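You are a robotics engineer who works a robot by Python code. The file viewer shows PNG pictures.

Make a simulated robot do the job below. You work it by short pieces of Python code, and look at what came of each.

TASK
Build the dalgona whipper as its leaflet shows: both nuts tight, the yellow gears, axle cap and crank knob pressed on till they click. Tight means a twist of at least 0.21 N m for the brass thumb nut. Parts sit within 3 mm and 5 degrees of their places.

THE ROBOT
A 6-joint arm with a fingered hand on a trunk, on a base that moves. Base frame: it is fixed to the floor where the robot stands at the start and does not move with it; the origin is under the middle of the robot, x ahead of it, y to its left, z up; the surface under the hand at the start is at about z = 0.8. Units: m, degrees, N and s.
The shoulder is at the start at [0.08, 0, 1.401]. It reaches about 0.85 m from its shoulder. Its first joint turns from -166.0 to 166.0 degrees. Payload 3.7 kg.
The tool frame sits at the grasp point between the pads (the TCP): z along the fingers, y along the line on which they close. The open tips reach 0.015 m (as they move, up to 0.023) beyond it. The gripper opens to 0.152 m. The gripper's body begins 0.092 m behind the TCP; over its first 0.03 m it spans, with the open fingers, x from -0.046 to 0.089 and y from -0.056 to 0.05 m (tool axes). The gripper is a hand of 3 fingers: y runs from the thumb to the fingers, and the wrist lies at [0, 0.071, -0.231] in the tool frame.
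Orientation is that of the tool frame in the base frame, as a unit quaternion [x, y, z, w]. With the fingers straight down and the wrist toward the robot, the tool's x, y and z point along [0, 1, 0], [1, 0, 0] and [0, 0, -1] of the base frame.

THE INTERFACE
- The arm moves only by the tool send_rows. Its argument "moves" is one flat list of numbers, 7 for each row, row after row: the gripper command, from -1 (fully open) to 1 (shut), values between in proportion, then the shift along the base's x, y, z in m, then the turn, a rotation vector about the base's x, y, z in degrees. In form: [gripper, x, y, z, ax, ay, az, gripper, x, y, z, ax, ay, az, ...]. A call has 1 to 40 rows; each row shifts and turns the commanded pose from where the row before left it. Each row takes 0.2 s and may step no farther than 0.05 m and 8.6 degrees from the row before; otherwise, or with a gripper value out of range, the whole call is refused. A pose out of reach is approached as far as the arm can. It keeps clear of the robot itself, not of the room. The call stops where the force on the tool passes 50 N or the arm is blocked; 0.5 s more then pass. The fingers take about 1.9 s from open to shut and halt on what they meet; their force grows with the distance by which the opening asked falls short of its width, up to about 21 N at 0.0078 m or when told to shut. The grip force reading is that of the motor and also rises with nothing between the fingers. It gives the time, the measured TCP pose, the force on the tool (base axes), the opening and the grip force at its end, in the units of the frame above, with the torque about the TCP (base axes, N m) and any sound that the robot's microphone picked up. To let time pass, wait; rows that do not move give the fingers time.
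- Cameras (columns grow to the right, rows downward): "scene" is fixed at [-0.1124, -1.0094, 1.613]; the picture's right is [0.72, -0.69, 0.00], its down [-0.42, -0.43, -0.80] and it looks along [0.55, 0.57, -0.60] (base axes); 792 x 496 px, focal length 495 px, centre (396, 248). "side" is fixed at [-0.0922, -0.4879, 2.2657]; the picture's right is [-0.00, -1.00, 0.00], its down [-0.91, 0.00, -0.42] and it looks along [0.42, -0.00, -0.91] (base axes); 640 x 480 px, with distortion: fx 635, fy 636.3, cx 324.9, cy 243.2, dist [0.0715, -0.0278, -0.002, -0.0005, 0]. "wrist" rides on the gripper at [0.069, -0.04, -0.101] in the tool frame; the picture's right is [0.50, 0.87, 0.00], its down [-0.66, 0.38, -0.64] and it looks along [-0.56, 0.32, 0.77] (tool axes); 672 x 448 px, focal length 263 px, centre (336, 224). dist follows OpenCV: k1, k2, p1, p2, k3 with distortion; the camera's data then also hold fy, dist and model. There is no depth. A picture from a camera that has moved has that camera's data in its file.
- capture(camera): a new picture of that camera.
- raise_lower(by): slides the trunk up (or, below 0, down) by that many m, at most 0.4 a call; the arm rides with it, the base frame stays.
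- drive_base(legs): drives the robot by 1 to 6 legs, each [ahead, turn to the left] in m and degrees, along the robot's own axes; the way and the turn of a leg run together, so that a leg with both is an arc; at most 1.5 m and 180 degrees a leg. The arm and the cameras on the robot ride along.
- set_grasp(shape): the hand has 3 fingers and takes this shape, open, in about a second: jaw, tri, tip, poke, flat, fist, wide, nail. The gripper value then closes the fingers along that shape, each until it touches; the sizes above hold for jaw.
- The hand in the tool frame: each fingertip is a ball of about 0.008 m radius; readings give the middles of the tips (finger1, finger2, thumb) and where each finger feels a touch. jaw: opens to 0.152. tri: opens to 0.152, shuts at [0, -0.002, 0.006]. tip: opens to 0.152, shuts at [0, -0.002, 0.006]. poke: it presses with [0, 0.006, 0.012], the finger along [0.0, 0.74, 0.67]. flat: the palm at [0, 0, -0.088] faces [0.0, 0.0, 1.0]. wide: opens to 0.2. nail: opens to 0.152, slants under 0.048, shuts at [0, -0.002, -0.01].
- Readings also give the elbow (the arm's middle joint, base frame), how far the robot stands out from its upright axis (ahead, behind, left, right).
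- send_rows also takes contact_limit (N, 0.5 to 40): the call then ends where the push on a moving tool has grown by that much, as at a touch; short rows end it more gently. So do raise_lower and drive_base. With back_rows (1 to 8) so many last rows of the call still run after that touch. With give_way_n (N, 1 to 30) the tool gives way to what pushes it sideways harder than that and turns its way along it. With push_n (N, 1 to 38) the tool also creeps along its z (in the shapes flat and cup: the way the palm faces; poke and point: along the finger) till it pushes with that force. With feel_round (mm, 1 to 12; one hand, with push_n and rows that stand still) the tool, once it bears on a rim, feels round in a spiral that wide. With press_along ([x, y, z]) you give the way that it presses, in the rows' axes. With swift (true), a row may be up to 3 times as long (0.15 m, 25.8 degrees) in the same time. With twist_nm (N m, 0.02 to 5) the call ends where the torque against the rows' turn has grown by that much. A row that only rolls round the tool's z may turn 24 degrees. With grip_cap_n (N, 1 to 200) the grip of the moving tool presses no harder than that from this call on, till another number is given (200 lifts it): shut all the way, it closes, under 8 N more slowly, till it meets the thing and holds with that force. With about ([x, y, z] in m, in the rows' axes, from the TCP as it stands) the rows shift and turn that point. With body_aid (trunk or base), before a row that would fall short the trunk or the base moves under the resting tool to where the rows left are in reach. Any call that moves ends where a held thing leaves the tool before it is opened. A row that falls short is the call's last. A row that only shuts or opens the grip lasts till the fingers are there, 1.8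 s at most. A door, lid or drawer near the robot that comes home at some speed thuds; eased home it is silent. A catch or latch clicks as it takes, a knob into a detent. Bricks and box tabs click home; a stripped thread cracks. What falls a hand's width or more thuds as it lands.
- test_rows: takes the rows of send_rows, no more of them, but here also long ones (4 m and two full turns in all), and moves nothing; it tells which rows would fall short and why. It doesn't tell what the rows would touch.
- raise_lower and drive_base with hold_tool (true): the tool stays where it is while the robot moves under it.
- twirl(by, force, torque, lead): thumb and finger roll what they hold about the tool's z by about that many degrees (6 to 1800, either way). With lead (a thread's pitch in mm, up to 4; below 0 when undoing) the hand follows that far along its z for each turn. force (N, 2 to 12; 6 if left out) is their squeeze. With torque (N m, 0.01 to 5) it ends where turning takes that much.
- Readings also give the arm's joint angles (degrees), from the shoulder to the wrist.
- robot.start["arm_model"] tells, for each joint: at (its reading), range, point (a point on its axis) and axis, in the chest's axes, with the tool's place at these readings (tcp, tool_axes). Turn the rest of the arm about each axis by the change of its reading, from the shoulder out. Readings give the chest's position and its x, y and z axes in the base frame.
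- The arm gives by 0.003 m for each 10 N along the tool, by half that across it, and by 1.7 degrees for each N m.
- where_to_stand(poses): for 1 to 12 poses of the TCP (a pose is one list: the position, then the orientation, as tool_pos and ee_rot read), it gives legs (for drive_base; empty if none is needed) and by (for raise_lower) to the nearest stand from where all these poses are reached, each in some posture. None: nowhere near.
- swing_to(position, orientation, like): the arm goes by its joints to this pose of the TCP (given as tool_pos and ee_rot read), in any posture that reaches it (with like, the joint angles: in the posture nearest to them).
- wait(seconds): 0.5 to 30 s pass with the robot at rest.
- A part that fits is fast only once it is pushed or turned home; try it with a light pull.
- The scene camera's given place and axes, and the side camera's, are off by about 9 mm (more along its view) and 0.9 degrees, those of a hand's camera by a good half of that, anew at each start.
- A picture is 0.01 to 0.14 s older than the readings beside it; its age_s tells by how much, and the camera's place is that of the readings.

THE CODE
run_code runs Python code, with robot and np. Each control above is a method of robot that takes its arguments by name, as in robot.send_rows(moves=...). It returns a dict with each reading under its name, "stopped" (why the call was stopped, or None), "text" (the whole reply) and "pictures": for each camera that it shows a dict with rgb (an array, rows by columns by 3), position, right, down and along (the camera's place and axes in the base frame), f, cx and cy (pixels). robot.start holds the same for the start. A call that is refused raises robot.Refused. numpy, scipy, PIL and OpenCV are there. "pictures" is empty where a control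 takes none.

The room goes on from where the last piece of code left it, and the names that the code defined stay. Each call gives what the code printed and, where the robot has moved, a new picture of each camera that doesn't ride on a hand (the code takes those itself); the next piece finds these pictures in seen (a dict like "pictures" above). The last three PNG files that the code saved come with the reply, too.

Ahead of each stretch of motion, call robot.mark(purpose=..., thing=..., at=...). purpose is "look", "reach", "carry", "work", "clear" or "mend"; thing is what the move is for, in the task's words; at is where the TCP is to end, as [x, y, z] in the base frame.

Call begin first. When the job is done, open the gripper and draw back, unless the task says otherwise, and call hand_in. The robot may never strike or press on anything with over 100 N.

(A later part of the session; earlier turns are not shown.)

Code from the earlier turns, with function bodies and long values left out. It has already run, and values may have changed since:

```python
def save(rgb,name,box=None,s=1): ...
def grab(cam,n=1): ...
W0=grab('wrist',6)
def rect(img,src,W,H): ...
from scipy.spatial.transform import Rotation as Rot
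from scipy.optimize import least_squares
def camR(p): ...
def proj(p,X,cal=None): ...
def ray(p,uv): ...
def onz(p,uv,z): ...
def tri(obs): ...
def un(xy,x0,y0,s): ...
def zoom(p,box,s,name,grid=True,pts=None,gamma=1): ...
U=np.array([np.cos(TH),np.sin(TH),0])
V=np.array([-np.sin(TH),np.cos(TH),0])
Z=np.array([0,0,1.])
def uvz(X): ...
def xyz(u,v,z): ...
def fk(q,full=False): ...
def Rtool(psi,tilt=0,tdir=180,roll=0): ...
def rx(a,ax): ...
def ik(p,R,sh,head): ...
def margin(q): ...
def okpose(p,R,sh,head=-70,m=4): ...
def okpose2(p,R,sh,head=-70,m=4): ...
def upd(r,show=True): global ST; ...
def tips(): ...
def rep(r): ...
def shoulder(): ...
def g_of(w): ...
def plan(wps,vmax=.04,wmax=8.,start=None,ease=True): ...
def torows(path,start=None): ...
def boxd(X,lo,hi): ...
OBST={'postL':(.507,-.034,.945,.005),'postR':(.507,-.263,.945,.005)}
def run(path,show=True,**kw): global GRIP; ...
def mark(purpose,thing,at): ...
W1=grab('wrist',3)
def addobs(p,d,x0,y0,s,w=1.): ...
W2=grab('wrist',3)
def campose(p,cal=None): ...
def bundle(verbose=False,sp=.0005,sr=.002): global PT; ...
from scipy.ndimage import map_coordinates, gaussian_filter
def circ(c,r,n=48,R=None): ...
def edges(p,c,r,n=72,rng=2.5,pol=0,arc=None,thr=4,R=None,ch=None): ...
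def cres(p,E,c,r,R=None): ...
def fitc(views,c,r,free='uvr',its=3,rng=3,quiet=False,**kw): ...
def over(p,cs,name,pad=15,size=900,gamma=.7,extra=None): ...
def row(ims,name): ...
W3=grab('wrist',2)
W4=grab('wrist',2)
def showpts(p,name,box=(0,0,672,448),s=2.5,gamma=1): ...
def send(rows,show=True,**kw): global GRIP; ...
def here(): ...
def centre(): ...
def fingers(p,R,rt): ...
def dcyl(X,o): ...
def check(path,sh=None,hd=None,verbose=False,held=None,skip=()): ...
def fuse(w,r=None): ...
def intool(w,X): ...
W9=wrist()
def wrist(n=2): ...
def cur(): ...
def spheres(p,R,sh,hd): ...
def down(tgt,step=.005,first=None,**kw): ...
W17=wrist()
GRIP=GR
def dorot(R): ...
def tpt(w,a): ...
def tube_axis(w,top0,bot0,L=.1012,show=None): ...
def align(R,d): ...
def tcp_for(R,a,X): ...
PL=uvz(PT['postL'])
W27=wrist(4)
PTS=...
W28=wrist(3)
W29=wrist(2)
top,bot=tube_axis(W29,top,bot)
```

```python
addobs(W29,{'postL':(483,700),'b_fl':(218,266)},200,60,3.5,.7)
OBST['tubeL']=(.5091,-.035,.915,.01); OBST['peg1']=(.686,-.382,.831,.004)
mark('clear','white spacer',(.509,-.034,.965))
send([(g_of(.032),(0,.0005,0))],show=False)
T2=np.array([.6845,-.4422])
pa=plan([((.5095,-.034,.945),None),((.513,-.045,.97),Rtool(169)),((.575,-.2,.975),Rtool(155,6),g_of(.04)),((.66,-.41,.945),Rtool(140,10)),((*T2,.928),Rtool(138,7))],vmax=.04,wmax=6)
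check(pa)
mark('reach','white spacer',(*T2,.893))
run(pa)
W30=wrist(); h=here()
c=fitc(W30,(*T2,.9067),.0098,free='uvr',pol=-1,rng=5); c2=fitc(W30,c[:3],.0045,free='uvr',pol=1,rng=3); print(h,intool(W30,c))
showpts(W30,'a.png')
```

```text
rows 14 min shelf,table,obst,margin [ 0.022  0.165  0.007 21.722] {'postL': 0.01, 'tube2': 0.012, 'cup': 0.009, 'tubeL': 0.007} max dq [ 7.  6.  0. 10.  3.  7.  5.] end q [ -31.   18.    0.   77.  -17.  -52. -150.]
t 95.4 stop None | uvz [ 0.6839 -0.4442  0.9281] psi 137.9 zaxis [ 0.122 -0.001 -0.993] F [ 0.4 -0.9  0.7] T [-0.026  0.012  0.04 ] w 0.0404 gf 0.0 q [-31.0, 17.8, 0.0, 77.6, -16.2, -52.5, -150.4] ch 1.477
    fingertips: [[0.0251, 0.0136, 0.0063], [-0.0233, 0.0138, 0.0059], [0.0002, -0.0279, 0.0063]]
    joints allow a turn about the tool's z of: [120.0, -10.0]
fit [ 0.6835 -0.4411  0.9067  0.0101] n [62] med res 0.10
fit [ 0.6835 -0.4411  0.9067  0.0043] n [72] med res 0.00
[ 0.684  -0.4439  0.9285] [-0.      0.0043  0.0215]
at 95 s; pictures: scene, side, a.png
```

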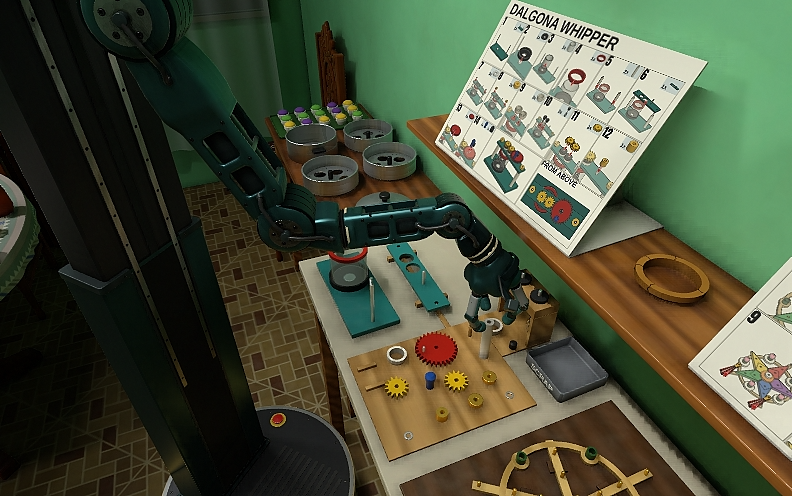

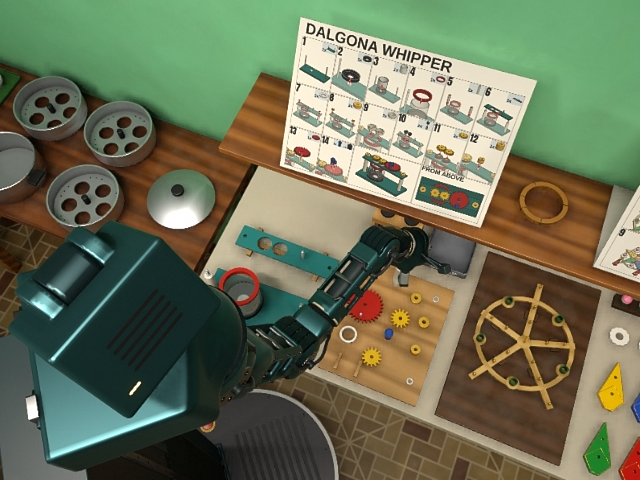

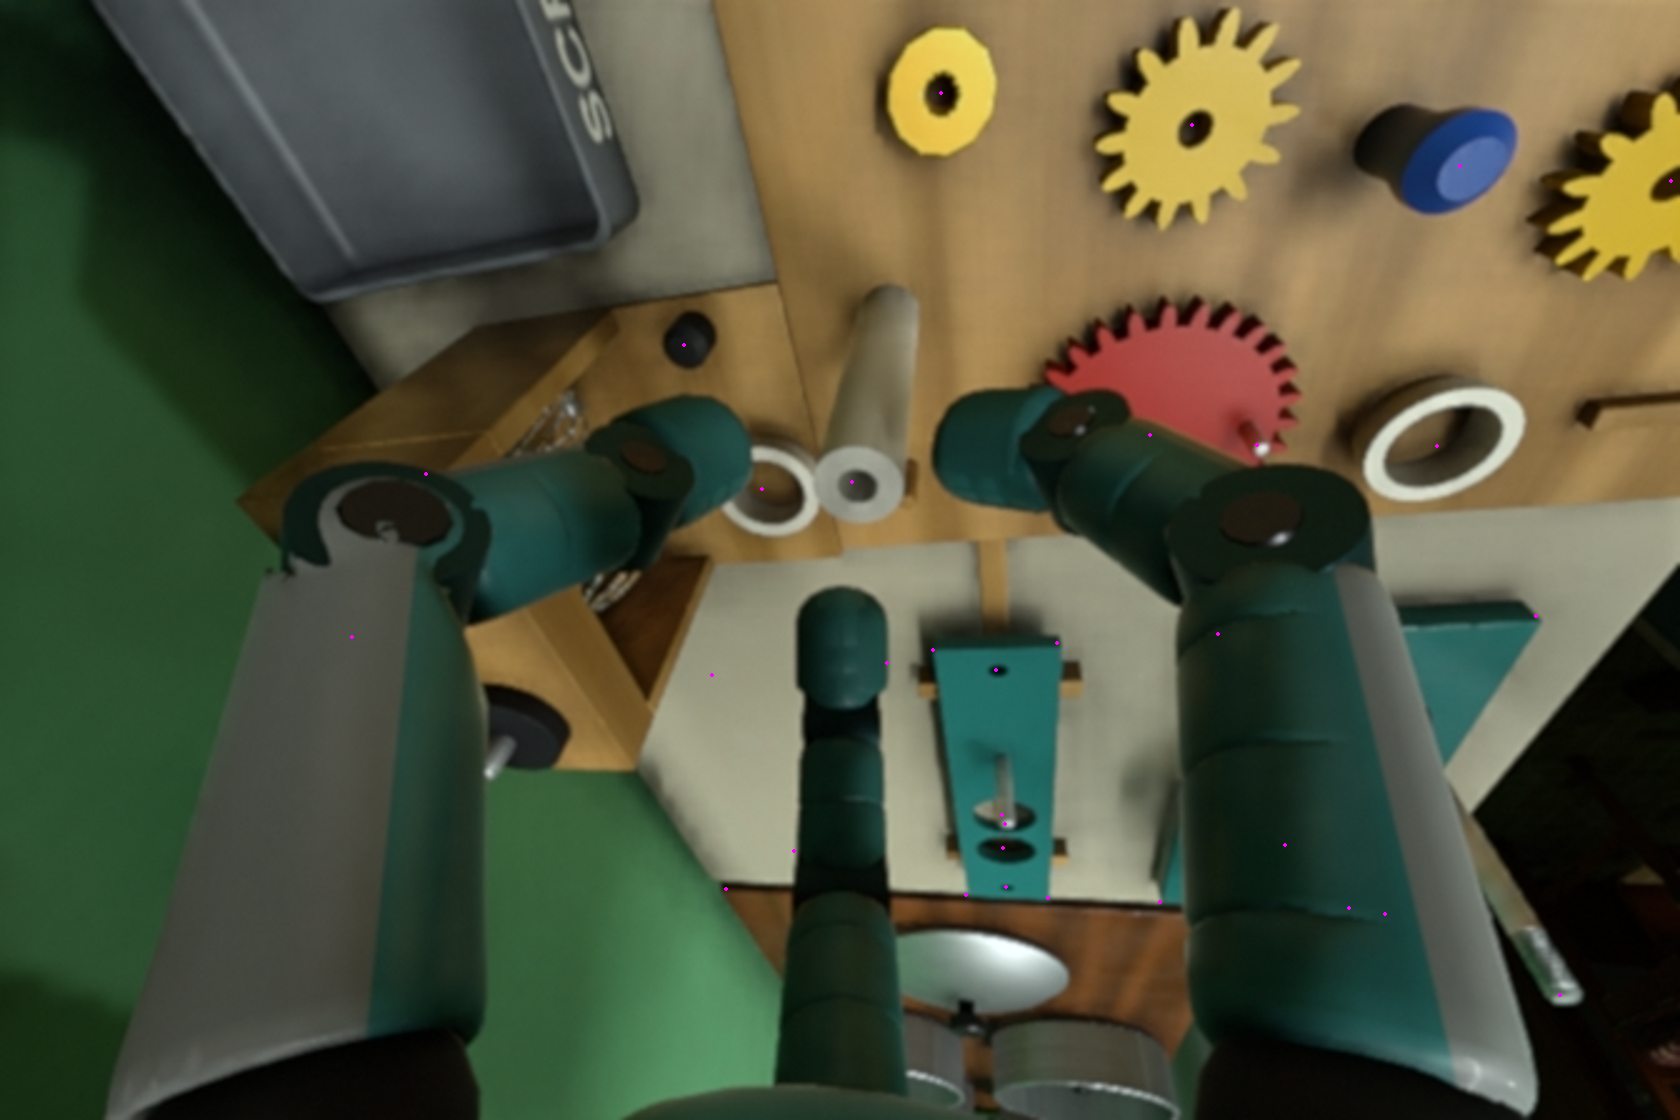

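```python
addobs(W30,{'tube2':(857,486),'nut1':(941,95),'yA':(1195,129),'crankpin':(1262,448),'br_hR':(998,670),'br_fr':(936,650),'br_nr':(1061,644),'axle':(1008,825),'br_hL':(1007,888),'br_H1':(1006,850),'b_nr':(1541,618),'postR':(1565,998),'br_nl':(1049,899),'br_fl':(969,896)},0,0,2.5,.7)
pa=plan([((c[0],c[1],.914),Rtool(138)),((c[0],c[1],.893),None)],vmax=.009,wmax=3.5)
run(pa,show=False)
W31=wrist(); h=here()
top,bot=tube_axis(W31,(0,0,h[2]-.9067),(0,0),L=.0982); print(h,centre())
d=np.array(tpt(W31,top))-h
if np.hypot(d[0],d[1])<.0025:
    send([(None,(d[0],d[1],0)),(1,(0,0,0))] if np.hypot(d[0],d[1])>.001 else [(1,(0,0,0))],grip_cap_n=200)
    W32=wrist(); top,bot=tube_axis(W32,(*centre()[0][:2],top[2]),bot,L=.0982,show='a.png'); print(here(),centre())
```

```text
fit [ 0.6834 -0.4416  0.8085  0.01  ] n [37] med res 0.17
top [ 0.0018 -0.0012 -0.0142] bot [ 0.002 -0.001  0.084]
[ 0.6839 -0.4393  0.8925] (array([ 0.0008, -0.0001,  0.0062]), np.float64(0.027841558964663383))
t 98.5 stop None | uvz [ 0.6834 -0.4417  0.8929] psi 138.0 zaxis [ 0.001 -0.002 -1.   ] F [-0.5  0.1  0.6] T [-0.02   0.025  0.   ] w 0.0167 gf 20.6 q [-32.5, 23.4, 0.0, 62.8, -20.3, -50.5, -147.5] ch 1.477
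    fingertips: [[0.0106, 0.0058, 0.0047], [-0.0138, 0.0076, 0.006], [0.0003, -0.0147, 0.0046]]
    touch: [[0.0061, 0.0035, 0.0049], [-0.0091, 0.0058, 0.006], [-0.0016, -0.0099, 0.0056]]
    joints allow a turn about the tool's z of: [60.0, -10.0]
fit [ 0.6837 -0.4421  0.8088  0.01  ] n [37] med res 0.10
top [-0.0015 -0.0004 -0.0142] bot [ 0.0001 -0.0001  0.084 ]
[ 0.6836 -0.4419  0.8928] (array([-0.0021, -0.0006,  0.0051]), np.float64(0.014274392287926338))
at 98 s; pictures: scene, side, a.png
```

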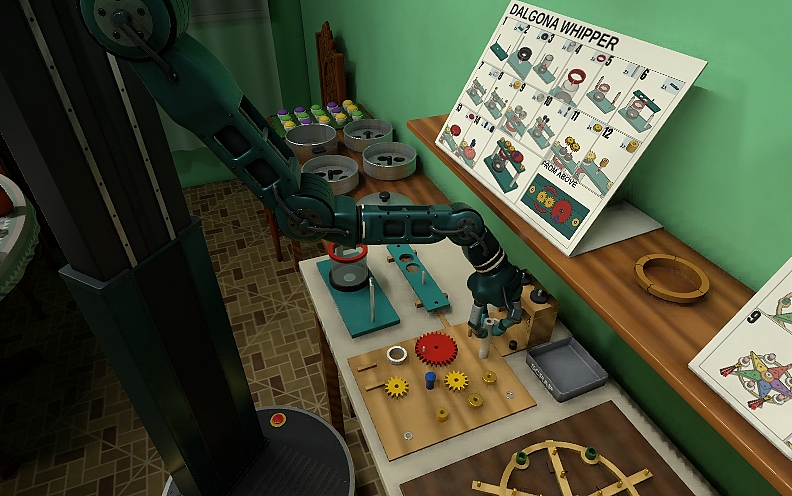

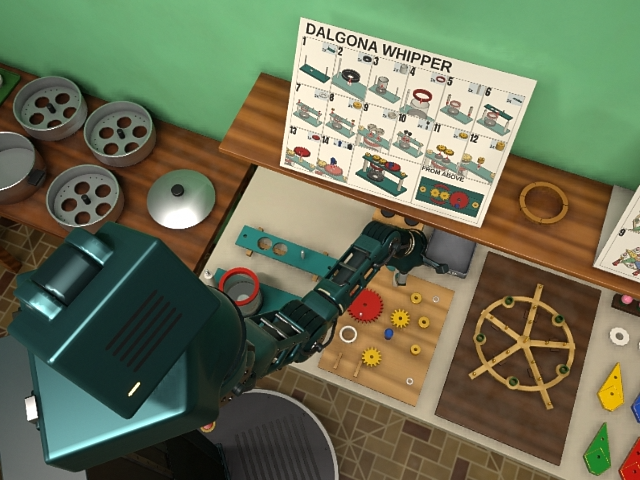

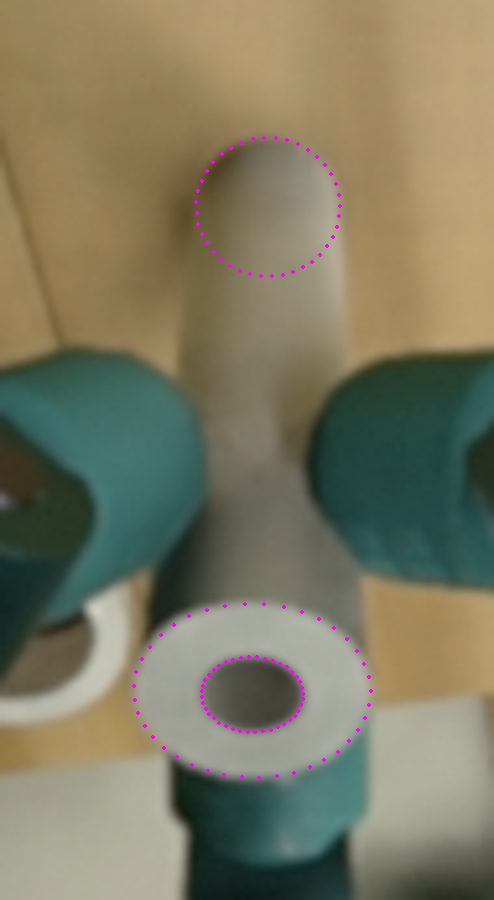

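```python
bundle()
for k in('postL','postR','br_hL','br_hR','br_H1','br_H2','axle','nut1','yA','red','crankpin','whisk2','tube1','tube2'): print(k,uvz(PT[k]))
del OBST['tube2']; OBST['peg2']=(.6835,-.4415,.831,.004)
PR=uvz(PT['postR']); h=here()
held=[((0,0,z),.01) for z in np.linspace(0,.074,8)]
RR=align(Rtool(145),bot-top); t=np.array(tcp_for(RR,bot,(PR[0],PR[1],PR[2]+.007)))
pa=plan([((h[0],h[1],.9195),None)],vmax=.012)
pa+=plan([((.66,-.425,.93),None),((.60,-.37,1.0),Rtool(141)),(t+[.008,-.008,.024],RR),(t+[0,0,.014],None)],start=pa[-1][:2],vmax=.04)
pa+=plan([(t,None)],start=pa[-1][:2],vmax=.008)
check(pa,held=held,skip=('peg2',))
mark('carry','white spacer',(PR[0],PR[1],.90))
run(pa)
W33=wrist(3)
top,bot=tube_axis(W33,top,bot,L=.0982); print(tpt(W33,top),tpt(W33,bot))
S=grab('scene',3)
row([over(W33,[(*tpt(W33,bot),.01),(*PR,.004),(PR[0],PR[1],.8165,.004),(PR[0],PR[1],.90,.004)],None,pad=20,size=1000),over(S,[(*tpt(W33,bot),.01),(*PR,.004)],None,pad=20)],'a.png')
```

```text
wrist [ 0.4216  1.0756  1.9743  3.4907 -5.6184  1.3949] sd [0.5081 0.7083 0.7187 1.3071 1.5523 1.4938] old [ 0.9441 -0.9592  0.5407 -0.2057 -0.0154  0.5609]
  view 0 [-0.1 -0.1  0.  -0.6  0.9  1.3]
  view 1 [ 0.1  0.1  0.1 -0.2 -0.9 -1.1]
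  view 2 [-0.6  0.6 -0.1  1.2  0.2  0.1]
  view 3 [-0.3 -0.2  0.1 -0.8  0.3  0.3]
  view 4 [ 0.2  0.1  0.5  0.3 -0.4  0.6]
  view 5 [ 0.2  0.1 -0.2  0.   0.5  0. ]
  view 6 [ 0.1 -0.1 -0.1 -0.4  0.1 -0.5]
  view 7 [-0.1  0.2  0.   0.2  1.3 -0.1]
  view 8 [ 0.3 -0.3 -0.2 -0.2  0.4 -0.2]
  view 9 [ 0.2 -0.3 -0.1 -0.9 -0.8 -1. ]
postL [ 0.5091 -0.0348  0.9409]
postR [ 0.5086 -0.2649  0.9409]
br_hL [ 0.6669 -0.0458  0.8218]
br_hR [ 0.6595 -0.2759  0.8222]
br_H1 [ 0.6652 -0.0997  0.8211]
br_H2 [ 0.6638 -0.1419  0.8213]
axle [ 0.6614 -0.2045  0.8597]
nut1 [ 0.6599 -0.4988  0.8192]
yA [ 0.5981 -0.4788  0.8167]
red [ 0.6011 -0.3889  0.8163]
crankpin [ 0.5715 -0.3878  0.8291]
whisk2 [ 0.8091 -0.4305  0.9325]
tube1 [ 0.6862 -0.3819  0.9065]
tube2 [ 0.6842 -0.4416  0.9068]
rows 16 min shelf,table,obst,margin [ 0.01   0.135  0.006 11.664] {'postR': 0.006} max dq [ 6.  5.  0. 12.  3.  7.  3.] end q [ -60.   -6.    0.  133.  -27.  -95. -145.]
t 102.2 stop None | uvz [ 0.5077 -0.264   1.0332] psi 144.8 zaxis [ 0.011  0.011 -1.   ] F [ 0.9  0.5 -0.7] T [-0.002 -0.022  0.02 ] w 0.0173 gf 21.6 q [-59.9, -6.3, 0.0, 133.5, -26.7, -95.3, -144.8] ch 1.477
    fingertips: [[0.0106, 0.0058, 0.0047], [-0.0138, 0.0076, 0.006], [0.0003, -0.0147, 0.0046]]
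    touch: [[0.0051, 0.004, 0.0051], [-0.0105, 0.0064, 0.0051], [-0.0018, -0.0097, 0.0043]]
    joints allow a turn about the tool's z of: [30.0, -20.0]
fit [ 0.5092 -0.2647  0.9481  0.01  ] n [37] med res 0.11
top [-0.003  -0.0003 -0.0142] bot [ 0.0008 -0.0011  0.084 ]
[ 0.5096 -0.2623  1.0464] [ 0.5092 -0.2647  0.9481]
at 102 s; pictures: scene, side, a.png
```

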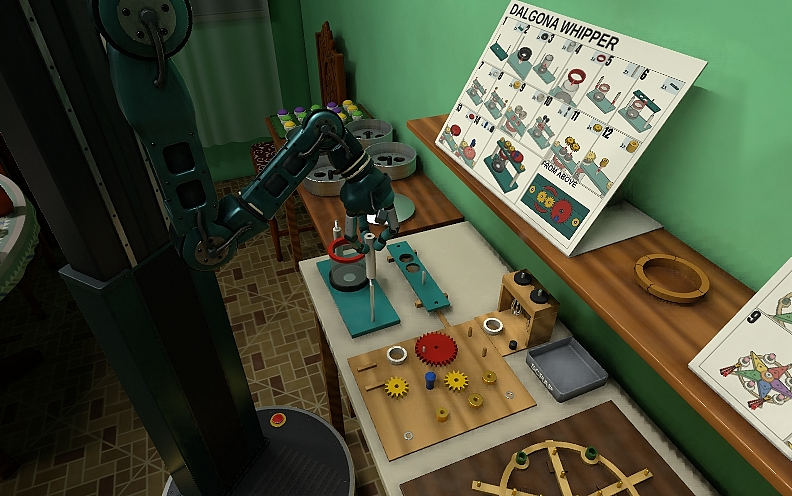

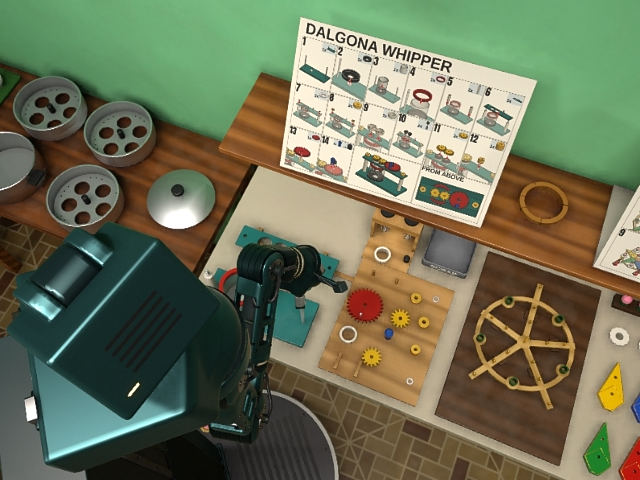

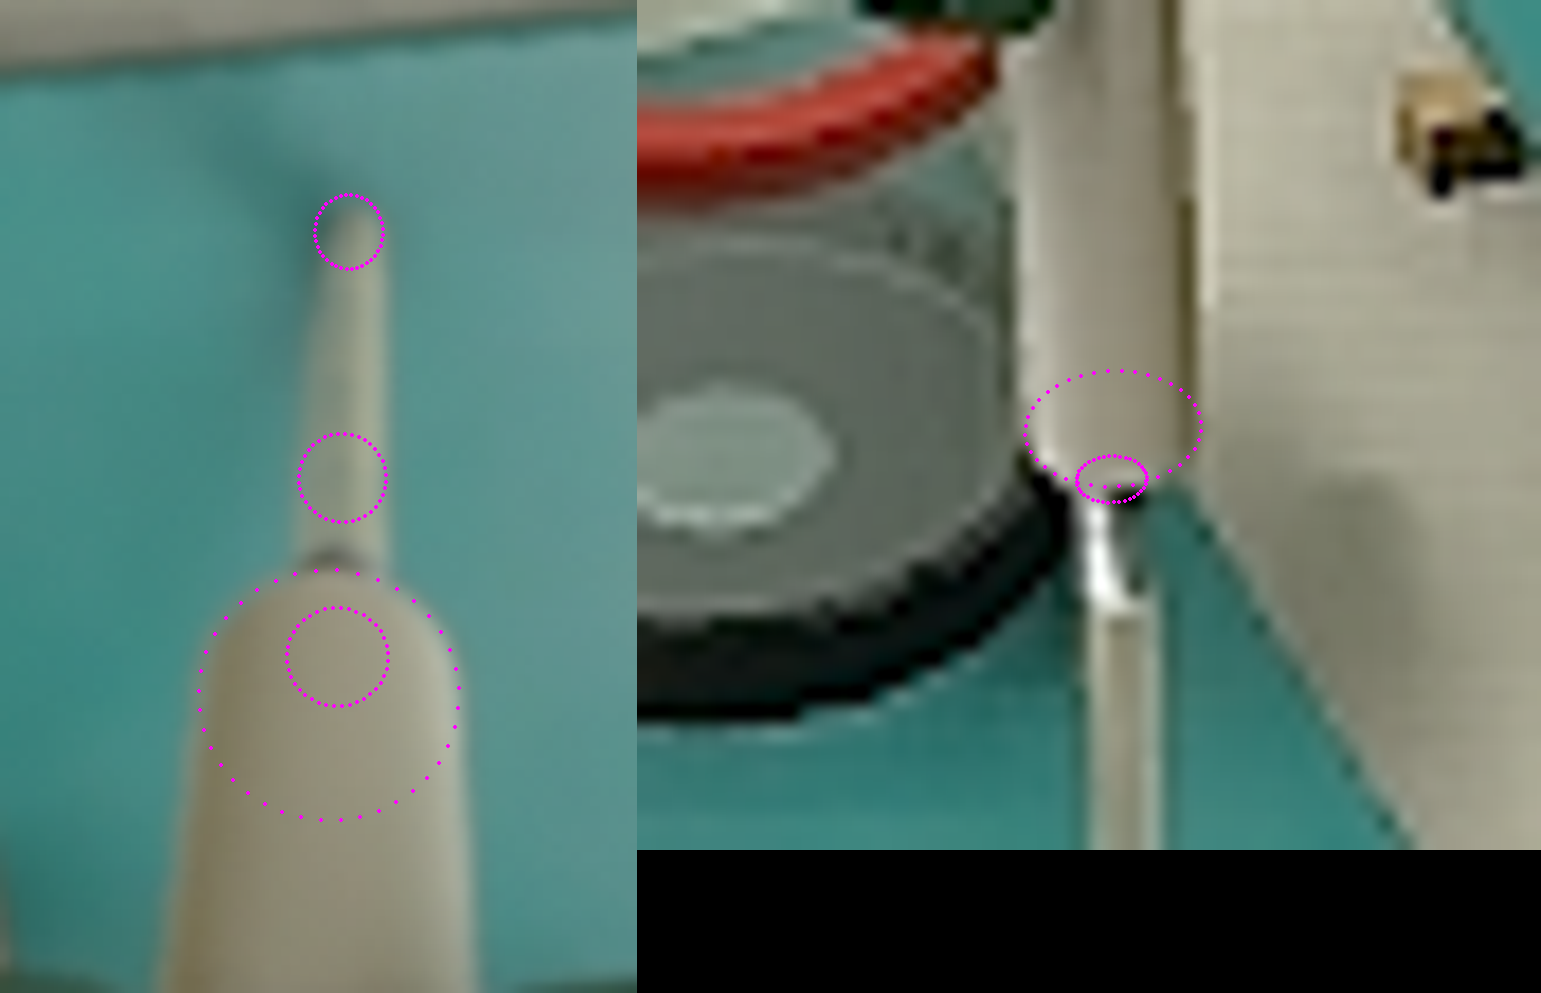

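```python
RR=align(cur()[1],bot-top); t=np.array(tcp_for(RR,bot,(PR[0],PR[1],PR[2]+.003)))
pa=plan([(t,RR)],vmax=.004,wmax=1.0,ease=False)
pa+=plan([(t-[0,0,.030],None)],start=pa[-1][:2],vmax=.003,ease=False)
r=run(pa,contact_limit=2.5)
W34=wrist(3)
top,bot=tube_axis(W34,top,bot,L=.0982); print(tpt(W34,top),tpt(W34,bot))
```

```text
t 105.3 stop None | uvz [ 0.5071 -0.2681  0.9979] psi 144.7 zaxis [ 0.014  0.034 -0.999] F [-0.4 -0.  -0.5] T [-0.004  0.009  0.01 ] w 0.0173 gf 20.8 q [-58.0, -9.5, 0.0, 128.3, -24.5, -87.0, -141.8] ch 1.477
    fingertips: [[0.0106, 0.0058, 0.0047], [-0.0138, 0.0076, 0.006], [0.0003, -0.0147, 0.0046]]
    touch: [[0.006, 0.0035, 0.0054], [-0.0104, 0.0058, 0.0056], [-0.0025, -0.0101, 0.0047]]
    joints allow a turn about the tool's z of: [40.0, -20.0]
fit [ 0.5083 -0.2664  0.9133  0.01  ] n [37] med res 0.10
top [-0.0029 -0.0004 -0.0142] bot [ 0.0007 -0.0005  0.084 ]
[ 0.509  -0.2667  1.0115] [ 0.5083 -0.2664  0.9133]
at 105 s; pictures: scene, side
```

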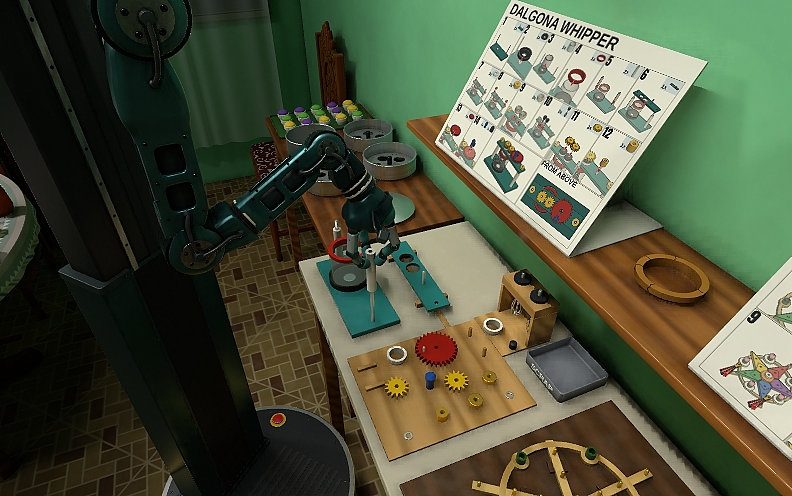

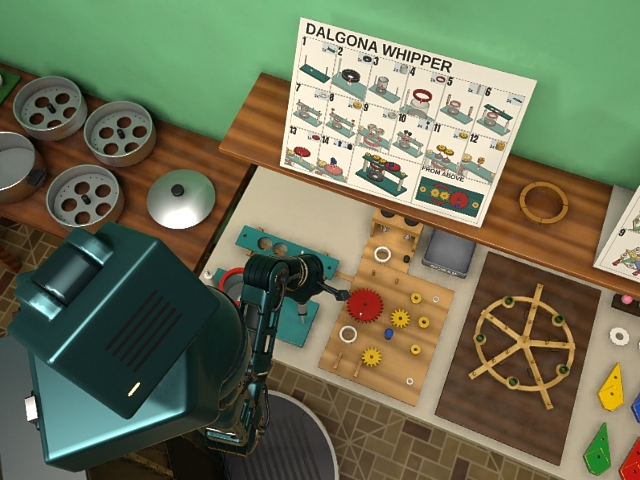

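```python
r=send([(None,(0,.0008,-.013))]+[(None,(0,0,-.015))]*5+[(None,(0,0,-.003))]*5,contact_limit=4.5)
W35=wrist(2)
top,bot=tube_axis(W35,top,bot,L=.0982); print(tpt(W35,top),tpt(W35,bot))
showpts(W35,'a.png',(200,60,480,360),3.5,gamma=.7)
```

```text
t 110.3 stop stopped in row 11: the force on the tool changed by as much as was asked; the commanded pose now lies on the row's line, as far along as the tool got | uvz [ 0.5059 -0.2671  0.9002] psi 144.9 zaxis [ 0.014  0.034 -0.999] F [-0.2 -0.2  1.8] T [ 0.019  0.007 -0.01 ] w 0.0182 gf 20.7 q [-58.3, -12.5, 0.0, 109.6, -26.9, -67.5, -132.0] ch 1.477
    fingertips: [[0.0106, 0.0058, 0.0047], [-0.0135, 0.0088, 0.0049], [0.0003, -0.0147, 0.0046]]
    touch: [[0.0053, 0.0041, 0.0046], [-0.0098, 0.006, 0.0052], [-0.0016, -0.0097, 0.0053]]
    joints allow a turn about the tool's z of: [70.0, -20.0]
    stopped in row 11: the force on the tool changed by as much as was asked; the commanded pose now lies on the row's line, as far along as the tool got
fit [ 0.5082 -0.2649  0.8168  0.01  ] n [36] med res 0.09
top [-0.0032 -0.0004 -0.0142] bot [ 0.0004 -0.0007  0.084 ]
[ 0.5086 -0.2652  0.9151] [ 0.5082 -0.2649  0.8168]
at 110 s; pictures: scene, side, a.png
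```

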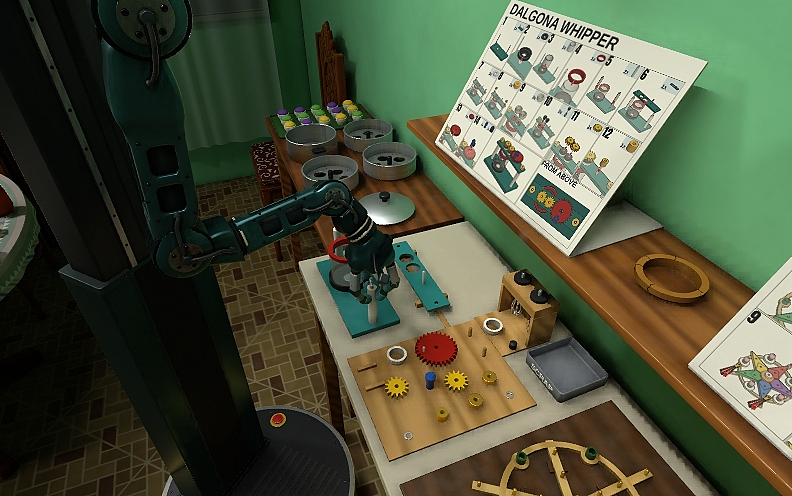

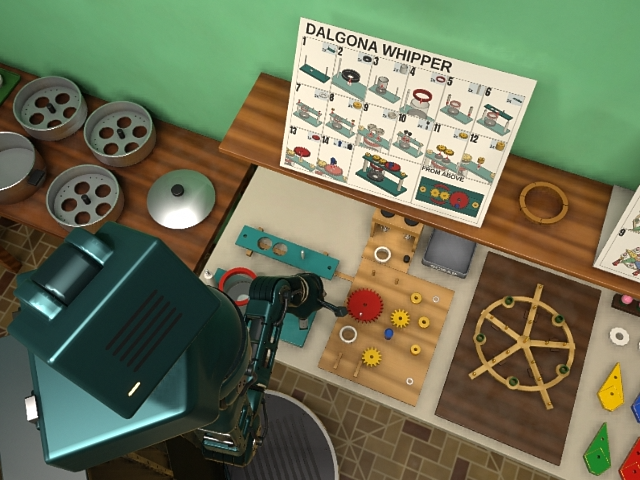

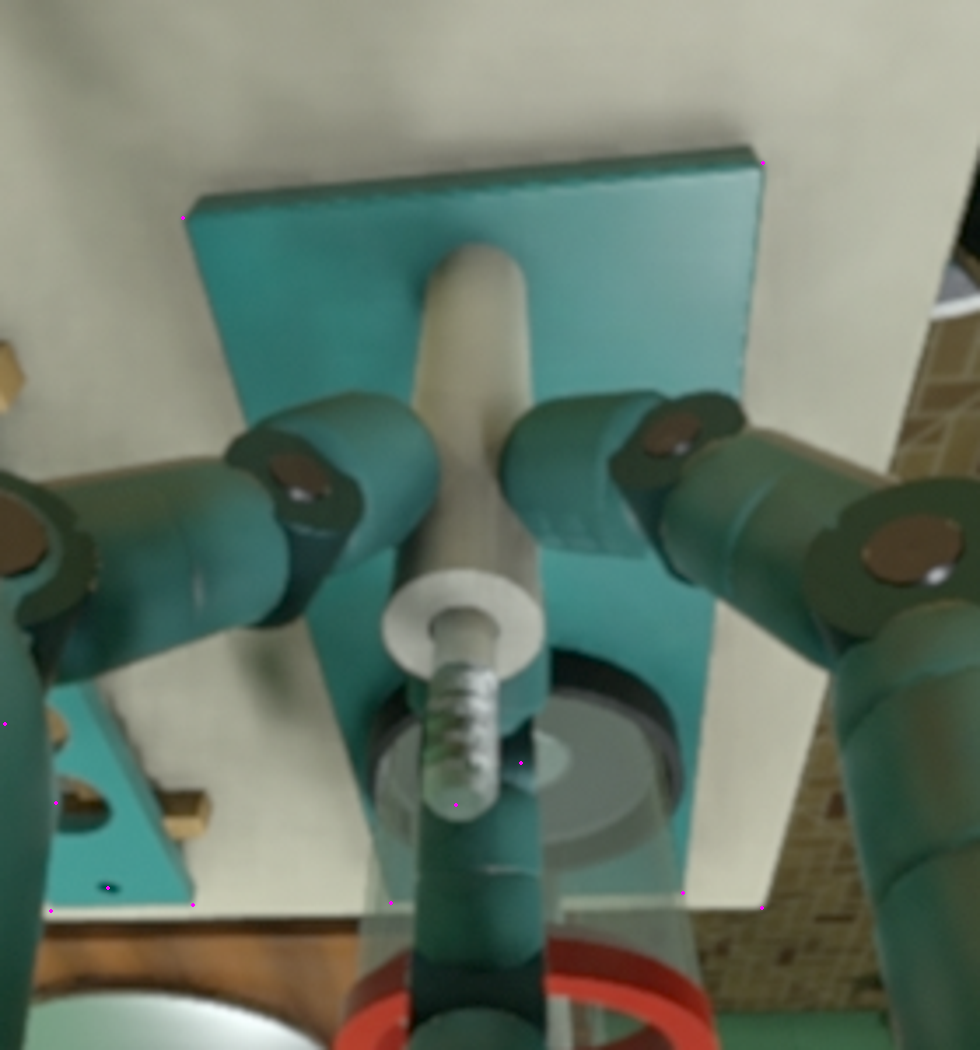

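```python
addobs(W35,{'b_fr':(186,218),'b_nr':(764,166),'br_hL':(108,887),'br_nl':(194,904),'tablecorner':(765,908)},200,60,3.5,.7)
OBST['tubeR']=(.5086,-.265,.915,.01)
hL,hR=uvz(PT['br_hL']),uvz(PT['br_hR']); ang=np.degrees(np.arctan2(*(hL-hR)[1::-1])); print(ang,np.linalg.norm(hL-hR), np.degrees(np.arctan2(*(PL-PR)[1::-1])))
for a,b in[('br_nl','br_fl'),('br_nr','br_fr')]: print(np.linalg.norm(PT[a]-PT[b]))
mid=hL*(1-.54)+hR*.54; psiB=ang+90; BG=mid[:2]+.011*np.array([np.cos(np.radians(psiB)),np.sin(np.radians(psiB))]); print(BG)
GR=GRIP; GRIP=g_of(.036)
h=here()
pa=plan([((h[0]+.001,h[1]+.001,.94),None),((.515,-.26,.968),Rtool(146)),((.59,-.21,.945),Rtool(165),g_of(.09)),((*BG,.875),Rtool(psiB),g_of(.10)),((*BG,.855),None)],vmax=.035,wmax=6)
GRIP=GR
check(pa,verbose=True)
for z in(.825,.96,.93): check([(xyz(*BG,z) if z<.9 else xyz(.498,-.16,z),Rtool(psiB if z<.9 else 179.9),0)],skip=('bridge',))
```

```text
88.17497266113807 0.2302910968060994 89.8764222439969
0.05518723929209302
0.05536300664199061
[ 0.6519 -0.1697]
[ 0.507 -0.267  0.918] [ -58.  -12.    0.  113.  -26.  -70. -134.] [ 0.16   0.156  0.005 34.264] tubeR
[ 0.509 -0.265  0.952] [ -59.  -11.    0.  119.  -26.  -78. -137.] [ 0.145  0.19   0.012 28.008] postR
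[ 0.522 -0.255  0.967] [ -61.   -8.    0.  120.  -26.  -81. -140.] [ 0.128  0.205  0.013 27.354] postR
[ 0.544 -0.24   0.962] [ -62.   -5.    0.  115.  -24.  -78. -144.] [ 0.108  0.2    0.005 28.086] postR
[ 0.57  -0.223  0.953] [ -64.   -1.    0.  109.  -21.  -74. -147.] [ 0.086  0.191  0.015 24.677] postR
[ 0.595 -0.207  0.942] [ -64.    3.    0.  102.  -19.  -70. -151.] [ 0.07   0.18   0.029 21.11 ] postR
[ 0.62  -0.191  0.925] [ -65.    7.    0.   94.  -18.  -64. -153.] [ 0.059  0.163  0.04  19.481] cup
[ 0.641 -0.177  0.903] [ -66.   11.    0.   84.  -16.  -58. -154.] [ 0.057  0.141  0.042 17.939] axle
[ 0.652 -0.17   0.872] [ -65.   13.    0.   73.  -15.  -49. -157.] [ 0.07   0.11   0.03  15.186] axle
[ 0.652 -0.17   0.855] [ -65.   14.    0.   68.  -16.  -45. -155.] [ 0.079  0.093  0.018 16.671] bridge
rows 10 min shelf,table,obst,margin [ 0.057  0.093  0.005 15.186] {'postR': 0.005, 'bridge': 0.018, 'tubeR': 0.005} max dq [ 2.  4.  0. 10.  3.  9.  4.] end q [ -65.   14.    0.   68.  -16.  -45. -155.]
rows 1 min shelf,table,obst,margin [ 0.097  0.063  0.022 20.216] {} max dq  end q [ -65.   16.    0.   58.  -18.  -37. -152.]
rows 1 min shelf,table,obst,margin [ 0.145  0.198  0.034 19.019] {} max dq  end q [ -78.  -10.    0.  120.  -18.  -74. -153.]
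rows 1 min shelf,table,obst,margin [ 0.156  0.168  0.004 21.258] {'cup': 0.004} max dq  end q [ -78.  -11.    0.  114.  -19.  -68. -151.]
at 110 s; pictures: none, as the robot has not moved
```

```python
mark('clear','white spacer',(.51,-.263,.97))
send([(g_of(.036),(.001,.001,0))],show=False)
h=here()
pa=plan([((h[0]+.001,h[1]+.001,.945),None),((.515,-.26,.973),Rtool(146)),((.59,-.21,.96),Rtool(165),g_of(.075)),((*BG,.885),Rtool(psiB),g_of(.095)),((*BG,.855),None)],vmax=.035,wmax=6)
check(pa)
mark('reach','bridge plate',(*BG,.824))
run(pa)
W36=wrist(3)
showpts(W36,'a.png')
```

```text
rows 11 min shelf,table,obst,margin [ 0.048  0.093  0.005 15.29 ] {'postR': 0.01, 'bridge': 0.018, 'tubeR': 0.005} max dq [ 2.  4.  0. 10.  3.  8.  4.] end q [ -65.   14.    0.   68.  -16.  -45. -155.]
t 113.7 stop None | uvz [ 0.6549 -0.1699  0.8554] psi 178.5 zaxis [ 0.003  0.005 -1.   ] F [-0.   0.3 -0.1] T [ 0.012  0.026 -0.01 ] w 0.0939 gf 0.0 q [-65.1, 14.4, 0.0, 68.4, -15.1, -44.7, -156.1] ch 1.477
    fingertips: [[0.0482, 0.0275, 0.0058], [-0.0476, 0.029, 0.0065], [0.0001, -0.0561, 0.0053]]
    joints allow a turn about the tool's z of: [90.0, -10.0]
at 114 s; pictures: scene, side, a.png
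```

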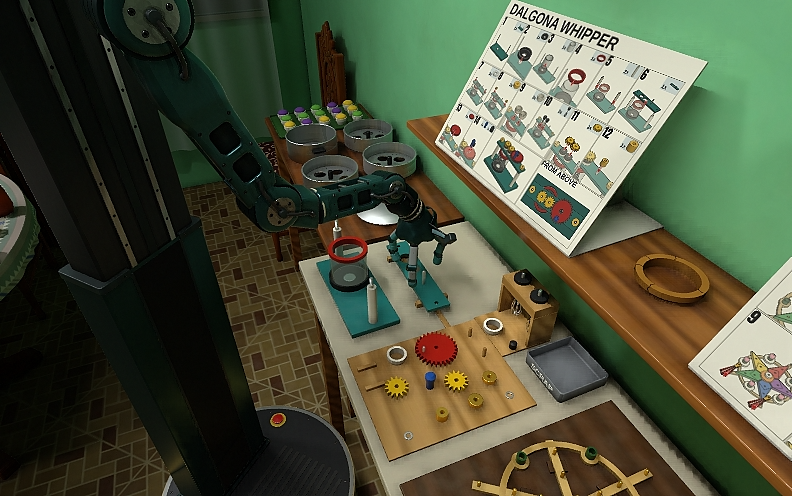

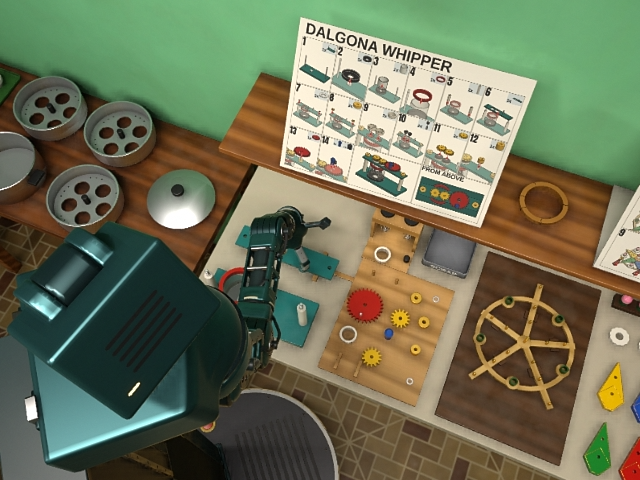

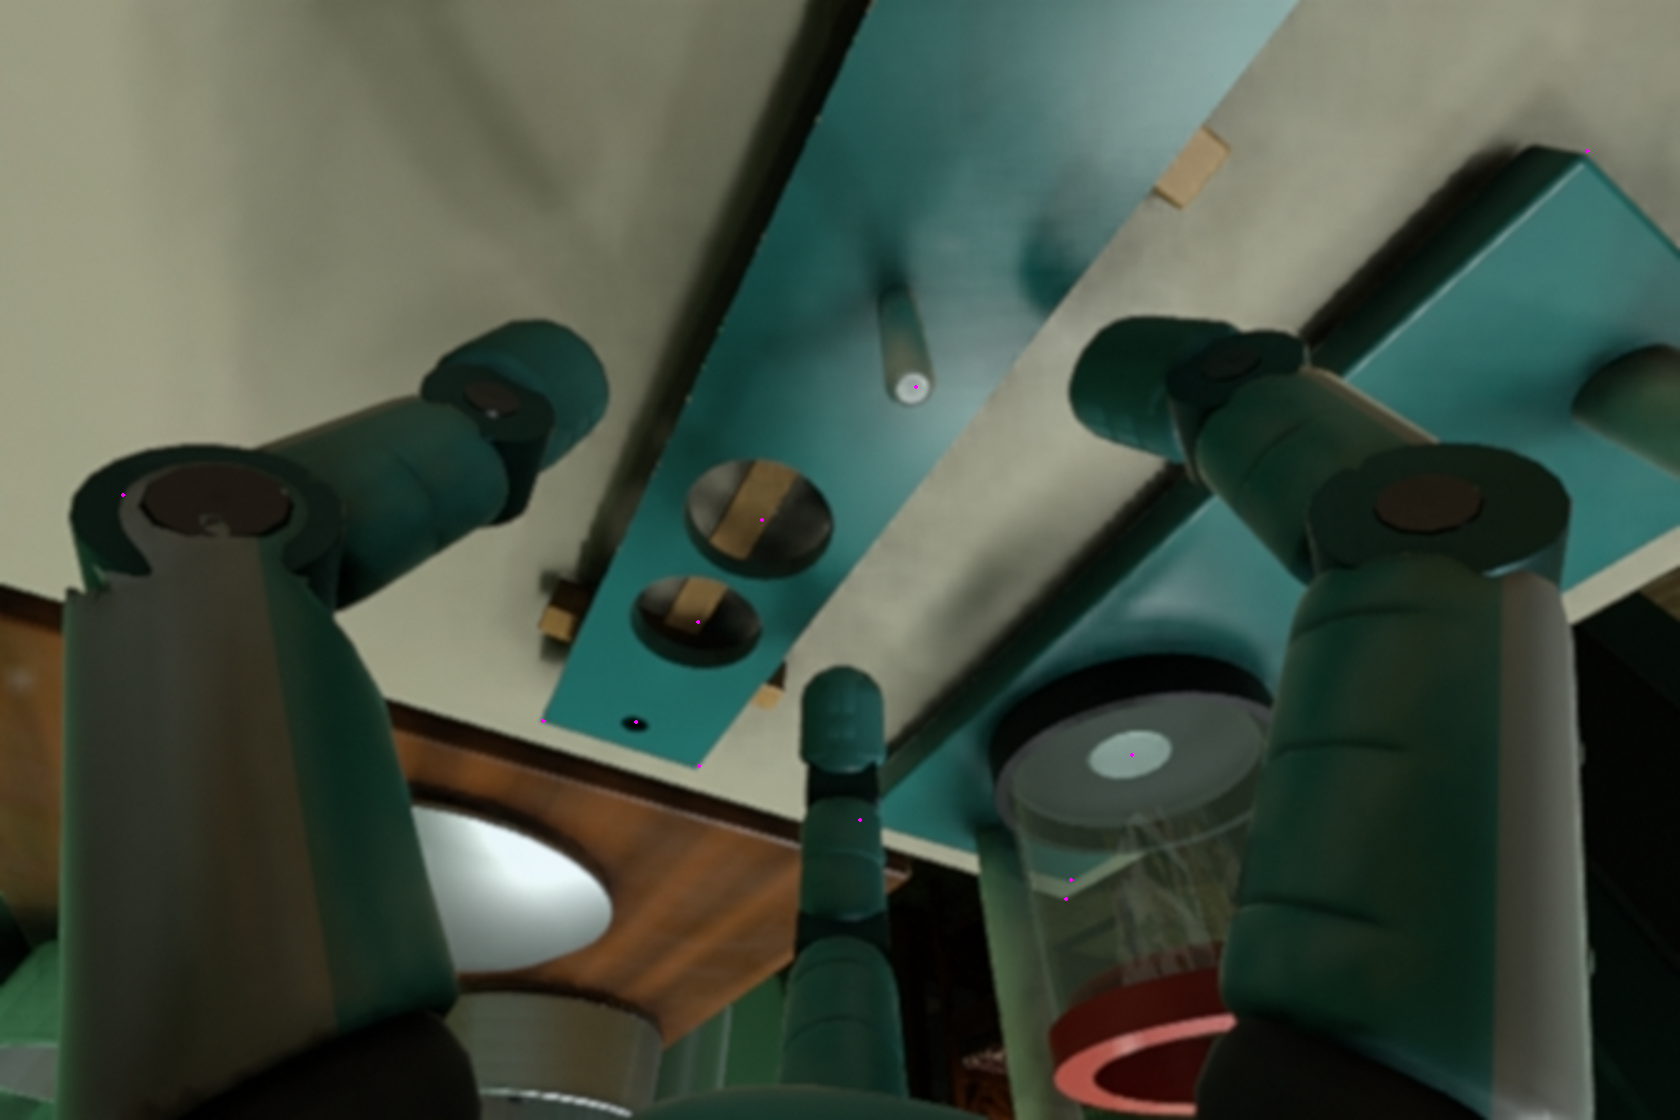

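```python
def track(p,curves,X0,R0m,free=(0,1,2,3,4,5),rng=3,its=4,thr=3,prior=(.003,.003,.003,.03,.03,.03),quiet=False):
    """curves: list of Nx3 arrays in object frame. pose: world = X + R@c. returns X,R"""
    views=p if isinstance(p,list) else [p]
    C=np.vstack(curves); T=np.vstack([np.gradient(c,axis=0) for c in curves]); T=T/np.linalg.norm(T,axis=1)[:,None]*1e-4
    x=np.zeros(6); free=list(free); prior=np.array(prior)
    pose=lambda x:(X0+x[:3],Rot.from_rotvec(x[3:]).as_matrix()@R0m)
    for it in range(its):
        X,R=pose(x); data=[]
        for v in views:
            img=gaussian_filter(v['rgb'].astype(float),(.5,.5,0)); uv=proj(v,X+C@R.T); t=proj(v,X+(C+T)@R.T)-uv; nn=np.c_[t[:,1],-t[:,0]]; nn/=np.linalg.norm(nn,axis=1)[:,None]
            r_=rng if it==0 else max(1.5,rng/2); s=np.arange(-r_-.5,r_+.51,.1)
            Q=uv[:,None]+s[None,:,None]*nn[:,None]
            pr=np.stack([map_coordinates(img[...,k],[Q[...,1],Q[...,0]],order=1,mode='nearest') for k in range(3)],-1)
            g=np.linalg.norm(np.gradient(gaussian_filter(pr,(0,4,0)),axis=1),axis=2)*10/1.73
            j=g[:,5:-5].argmax(1)+5; ok=(j>5)&(j<len(s)-6)&(g[np.arange(len(j)),j]>thr)&(uv.min(1)>3)&(uv[:,0]<img.shape[1]-3)&(uv[:,1]<img.shape[0]-3)
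            data.append((v,ok,Q[np.arange(len(j)),j][ok],nn[ok]))
        def f(y):
            z=x.copy(); z[free]=y; X,R=pose(z)
            return np.concatenate([((proj(v,X+C[ok]@R.T)-E)*n).sum(1) for v,ok,E,n in data]+[z/prior*.3])
        so=least_squares(f,x[free],loss='cauchy',f_scale=.3,x_scale=.001); x[free]=so.x
    if not quiet: print('track n',[int(d[1].sum()) for d in data],'/',len(C),'med %.2f'%np.median(np.abs(so.fun)),'d',(x*1000).round(1))
    return pose(x)
def ring_(c,r,n=40,a0=0,a1=360): a=np.radians(np.linspace(a0,a1,n)); return np.array(c)+r*np.c_[np.cos(a),np.sin(a),0*a]
def seg(a,b,n=30): return np.linspace(a,b,n)
def showm(p,curves,X,R,name,pad=10,size=1400,gamma=.8):
    pts=proj(p,X+np.vstack(curves)@R.T); lo=np.maximum(pts.min(0)-pad,0); hi=np.minimum(pts.max(0)+pad,p['rgb'].shape[1::-1])
    return zoom(p,(*lo,*hi),size/max(hi-lo),name,pts=pts,gamma=gamma)
def Rz(deg): return np.array([U,V,Z]).T@rx(np.radians(deg),[0,0,1])
for nm,w in(('W1',W1),('W2',W2),('W36',W36),('W3',W3),('W4',W4)):
    print(nm,[fitc(w,uvz(PT[k])*[1,1,0]+[0,0,.822],.0185,free='uvr',quiet=True,ch=(-1,.5,.5),pol=1).round(4) for k in('br_H1','br_H2')])
c=fitc([W3,W4,W9,W0],(*hL[:2],.822),.0048,free='uvr',pol=0,rng=2)
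# plate frame: origin left hole on the top face, x across (+u), y toward left (+v)
BR=[seg((-.0276,.012,0),(-.0276,-.24,0),70),seg((.0276,.012,0),(.0276,-.24,0),70),seg((-.024,.0145,0),(.024,.0145,0),20),seg((-.024,-.2448,0),(.024,-.2448,0),20),ring_((0,0,0),.0047,16),ring_((0,-.2302,0),.0047,16),ring_((0,-.054,0),.0185),ring_((0,-.0962,0),.0185)]
Xb,Rb=track(W36,BR,PT['br_hL'],Rz(ang-90),free=(0,1,5)); print(uvz(Xb),uvz(Xb+Rb@[0,-.2302,0]))
showm(W36,BR,Xb,Rb,'a.png')
```

```text
W1 [array([ 0.6651, -0.1   ,  0.822 ,  0.0184]), array([ 0.6636, -0.1418,  0.822 ,  0.0183])]
W2 [array([ 0.6648, -0.1001,  0.822 ,  0.0184]), array([ 0.6635, -0.1419,  0.822 ,  0.0183])]
W36 [array([ 0.6654, -0.0991,  0.822 ,  0.0186]), array([ 0.6643, -0.141 ,  0.822 ,  0.0187])]
W3 [array([ 0.6652, -0.0998,  0.822 ,  0.0186]), array([ 0.6639, -0.1412,  0.822 ,  0.0184])]
W4 [array([ 0.665 , -0.0994,  0.822 ,  0.0187]), array([ 0.6636, -0.141 ,  0.822 ,  0.0187])]
fit [ 0.667  -0.0457  0.822   0.0042] n [72, 61, 70, 72] med res 0.30
track n [234] / 292 med 0.30 d [ 0.7  1.1  0.   0.   0.  -2.9]
[ 0.6671 -0.0445  0.8218] [ 0.6591 -0.2745  0.8218]
at 114 s; pictures: a.png
```

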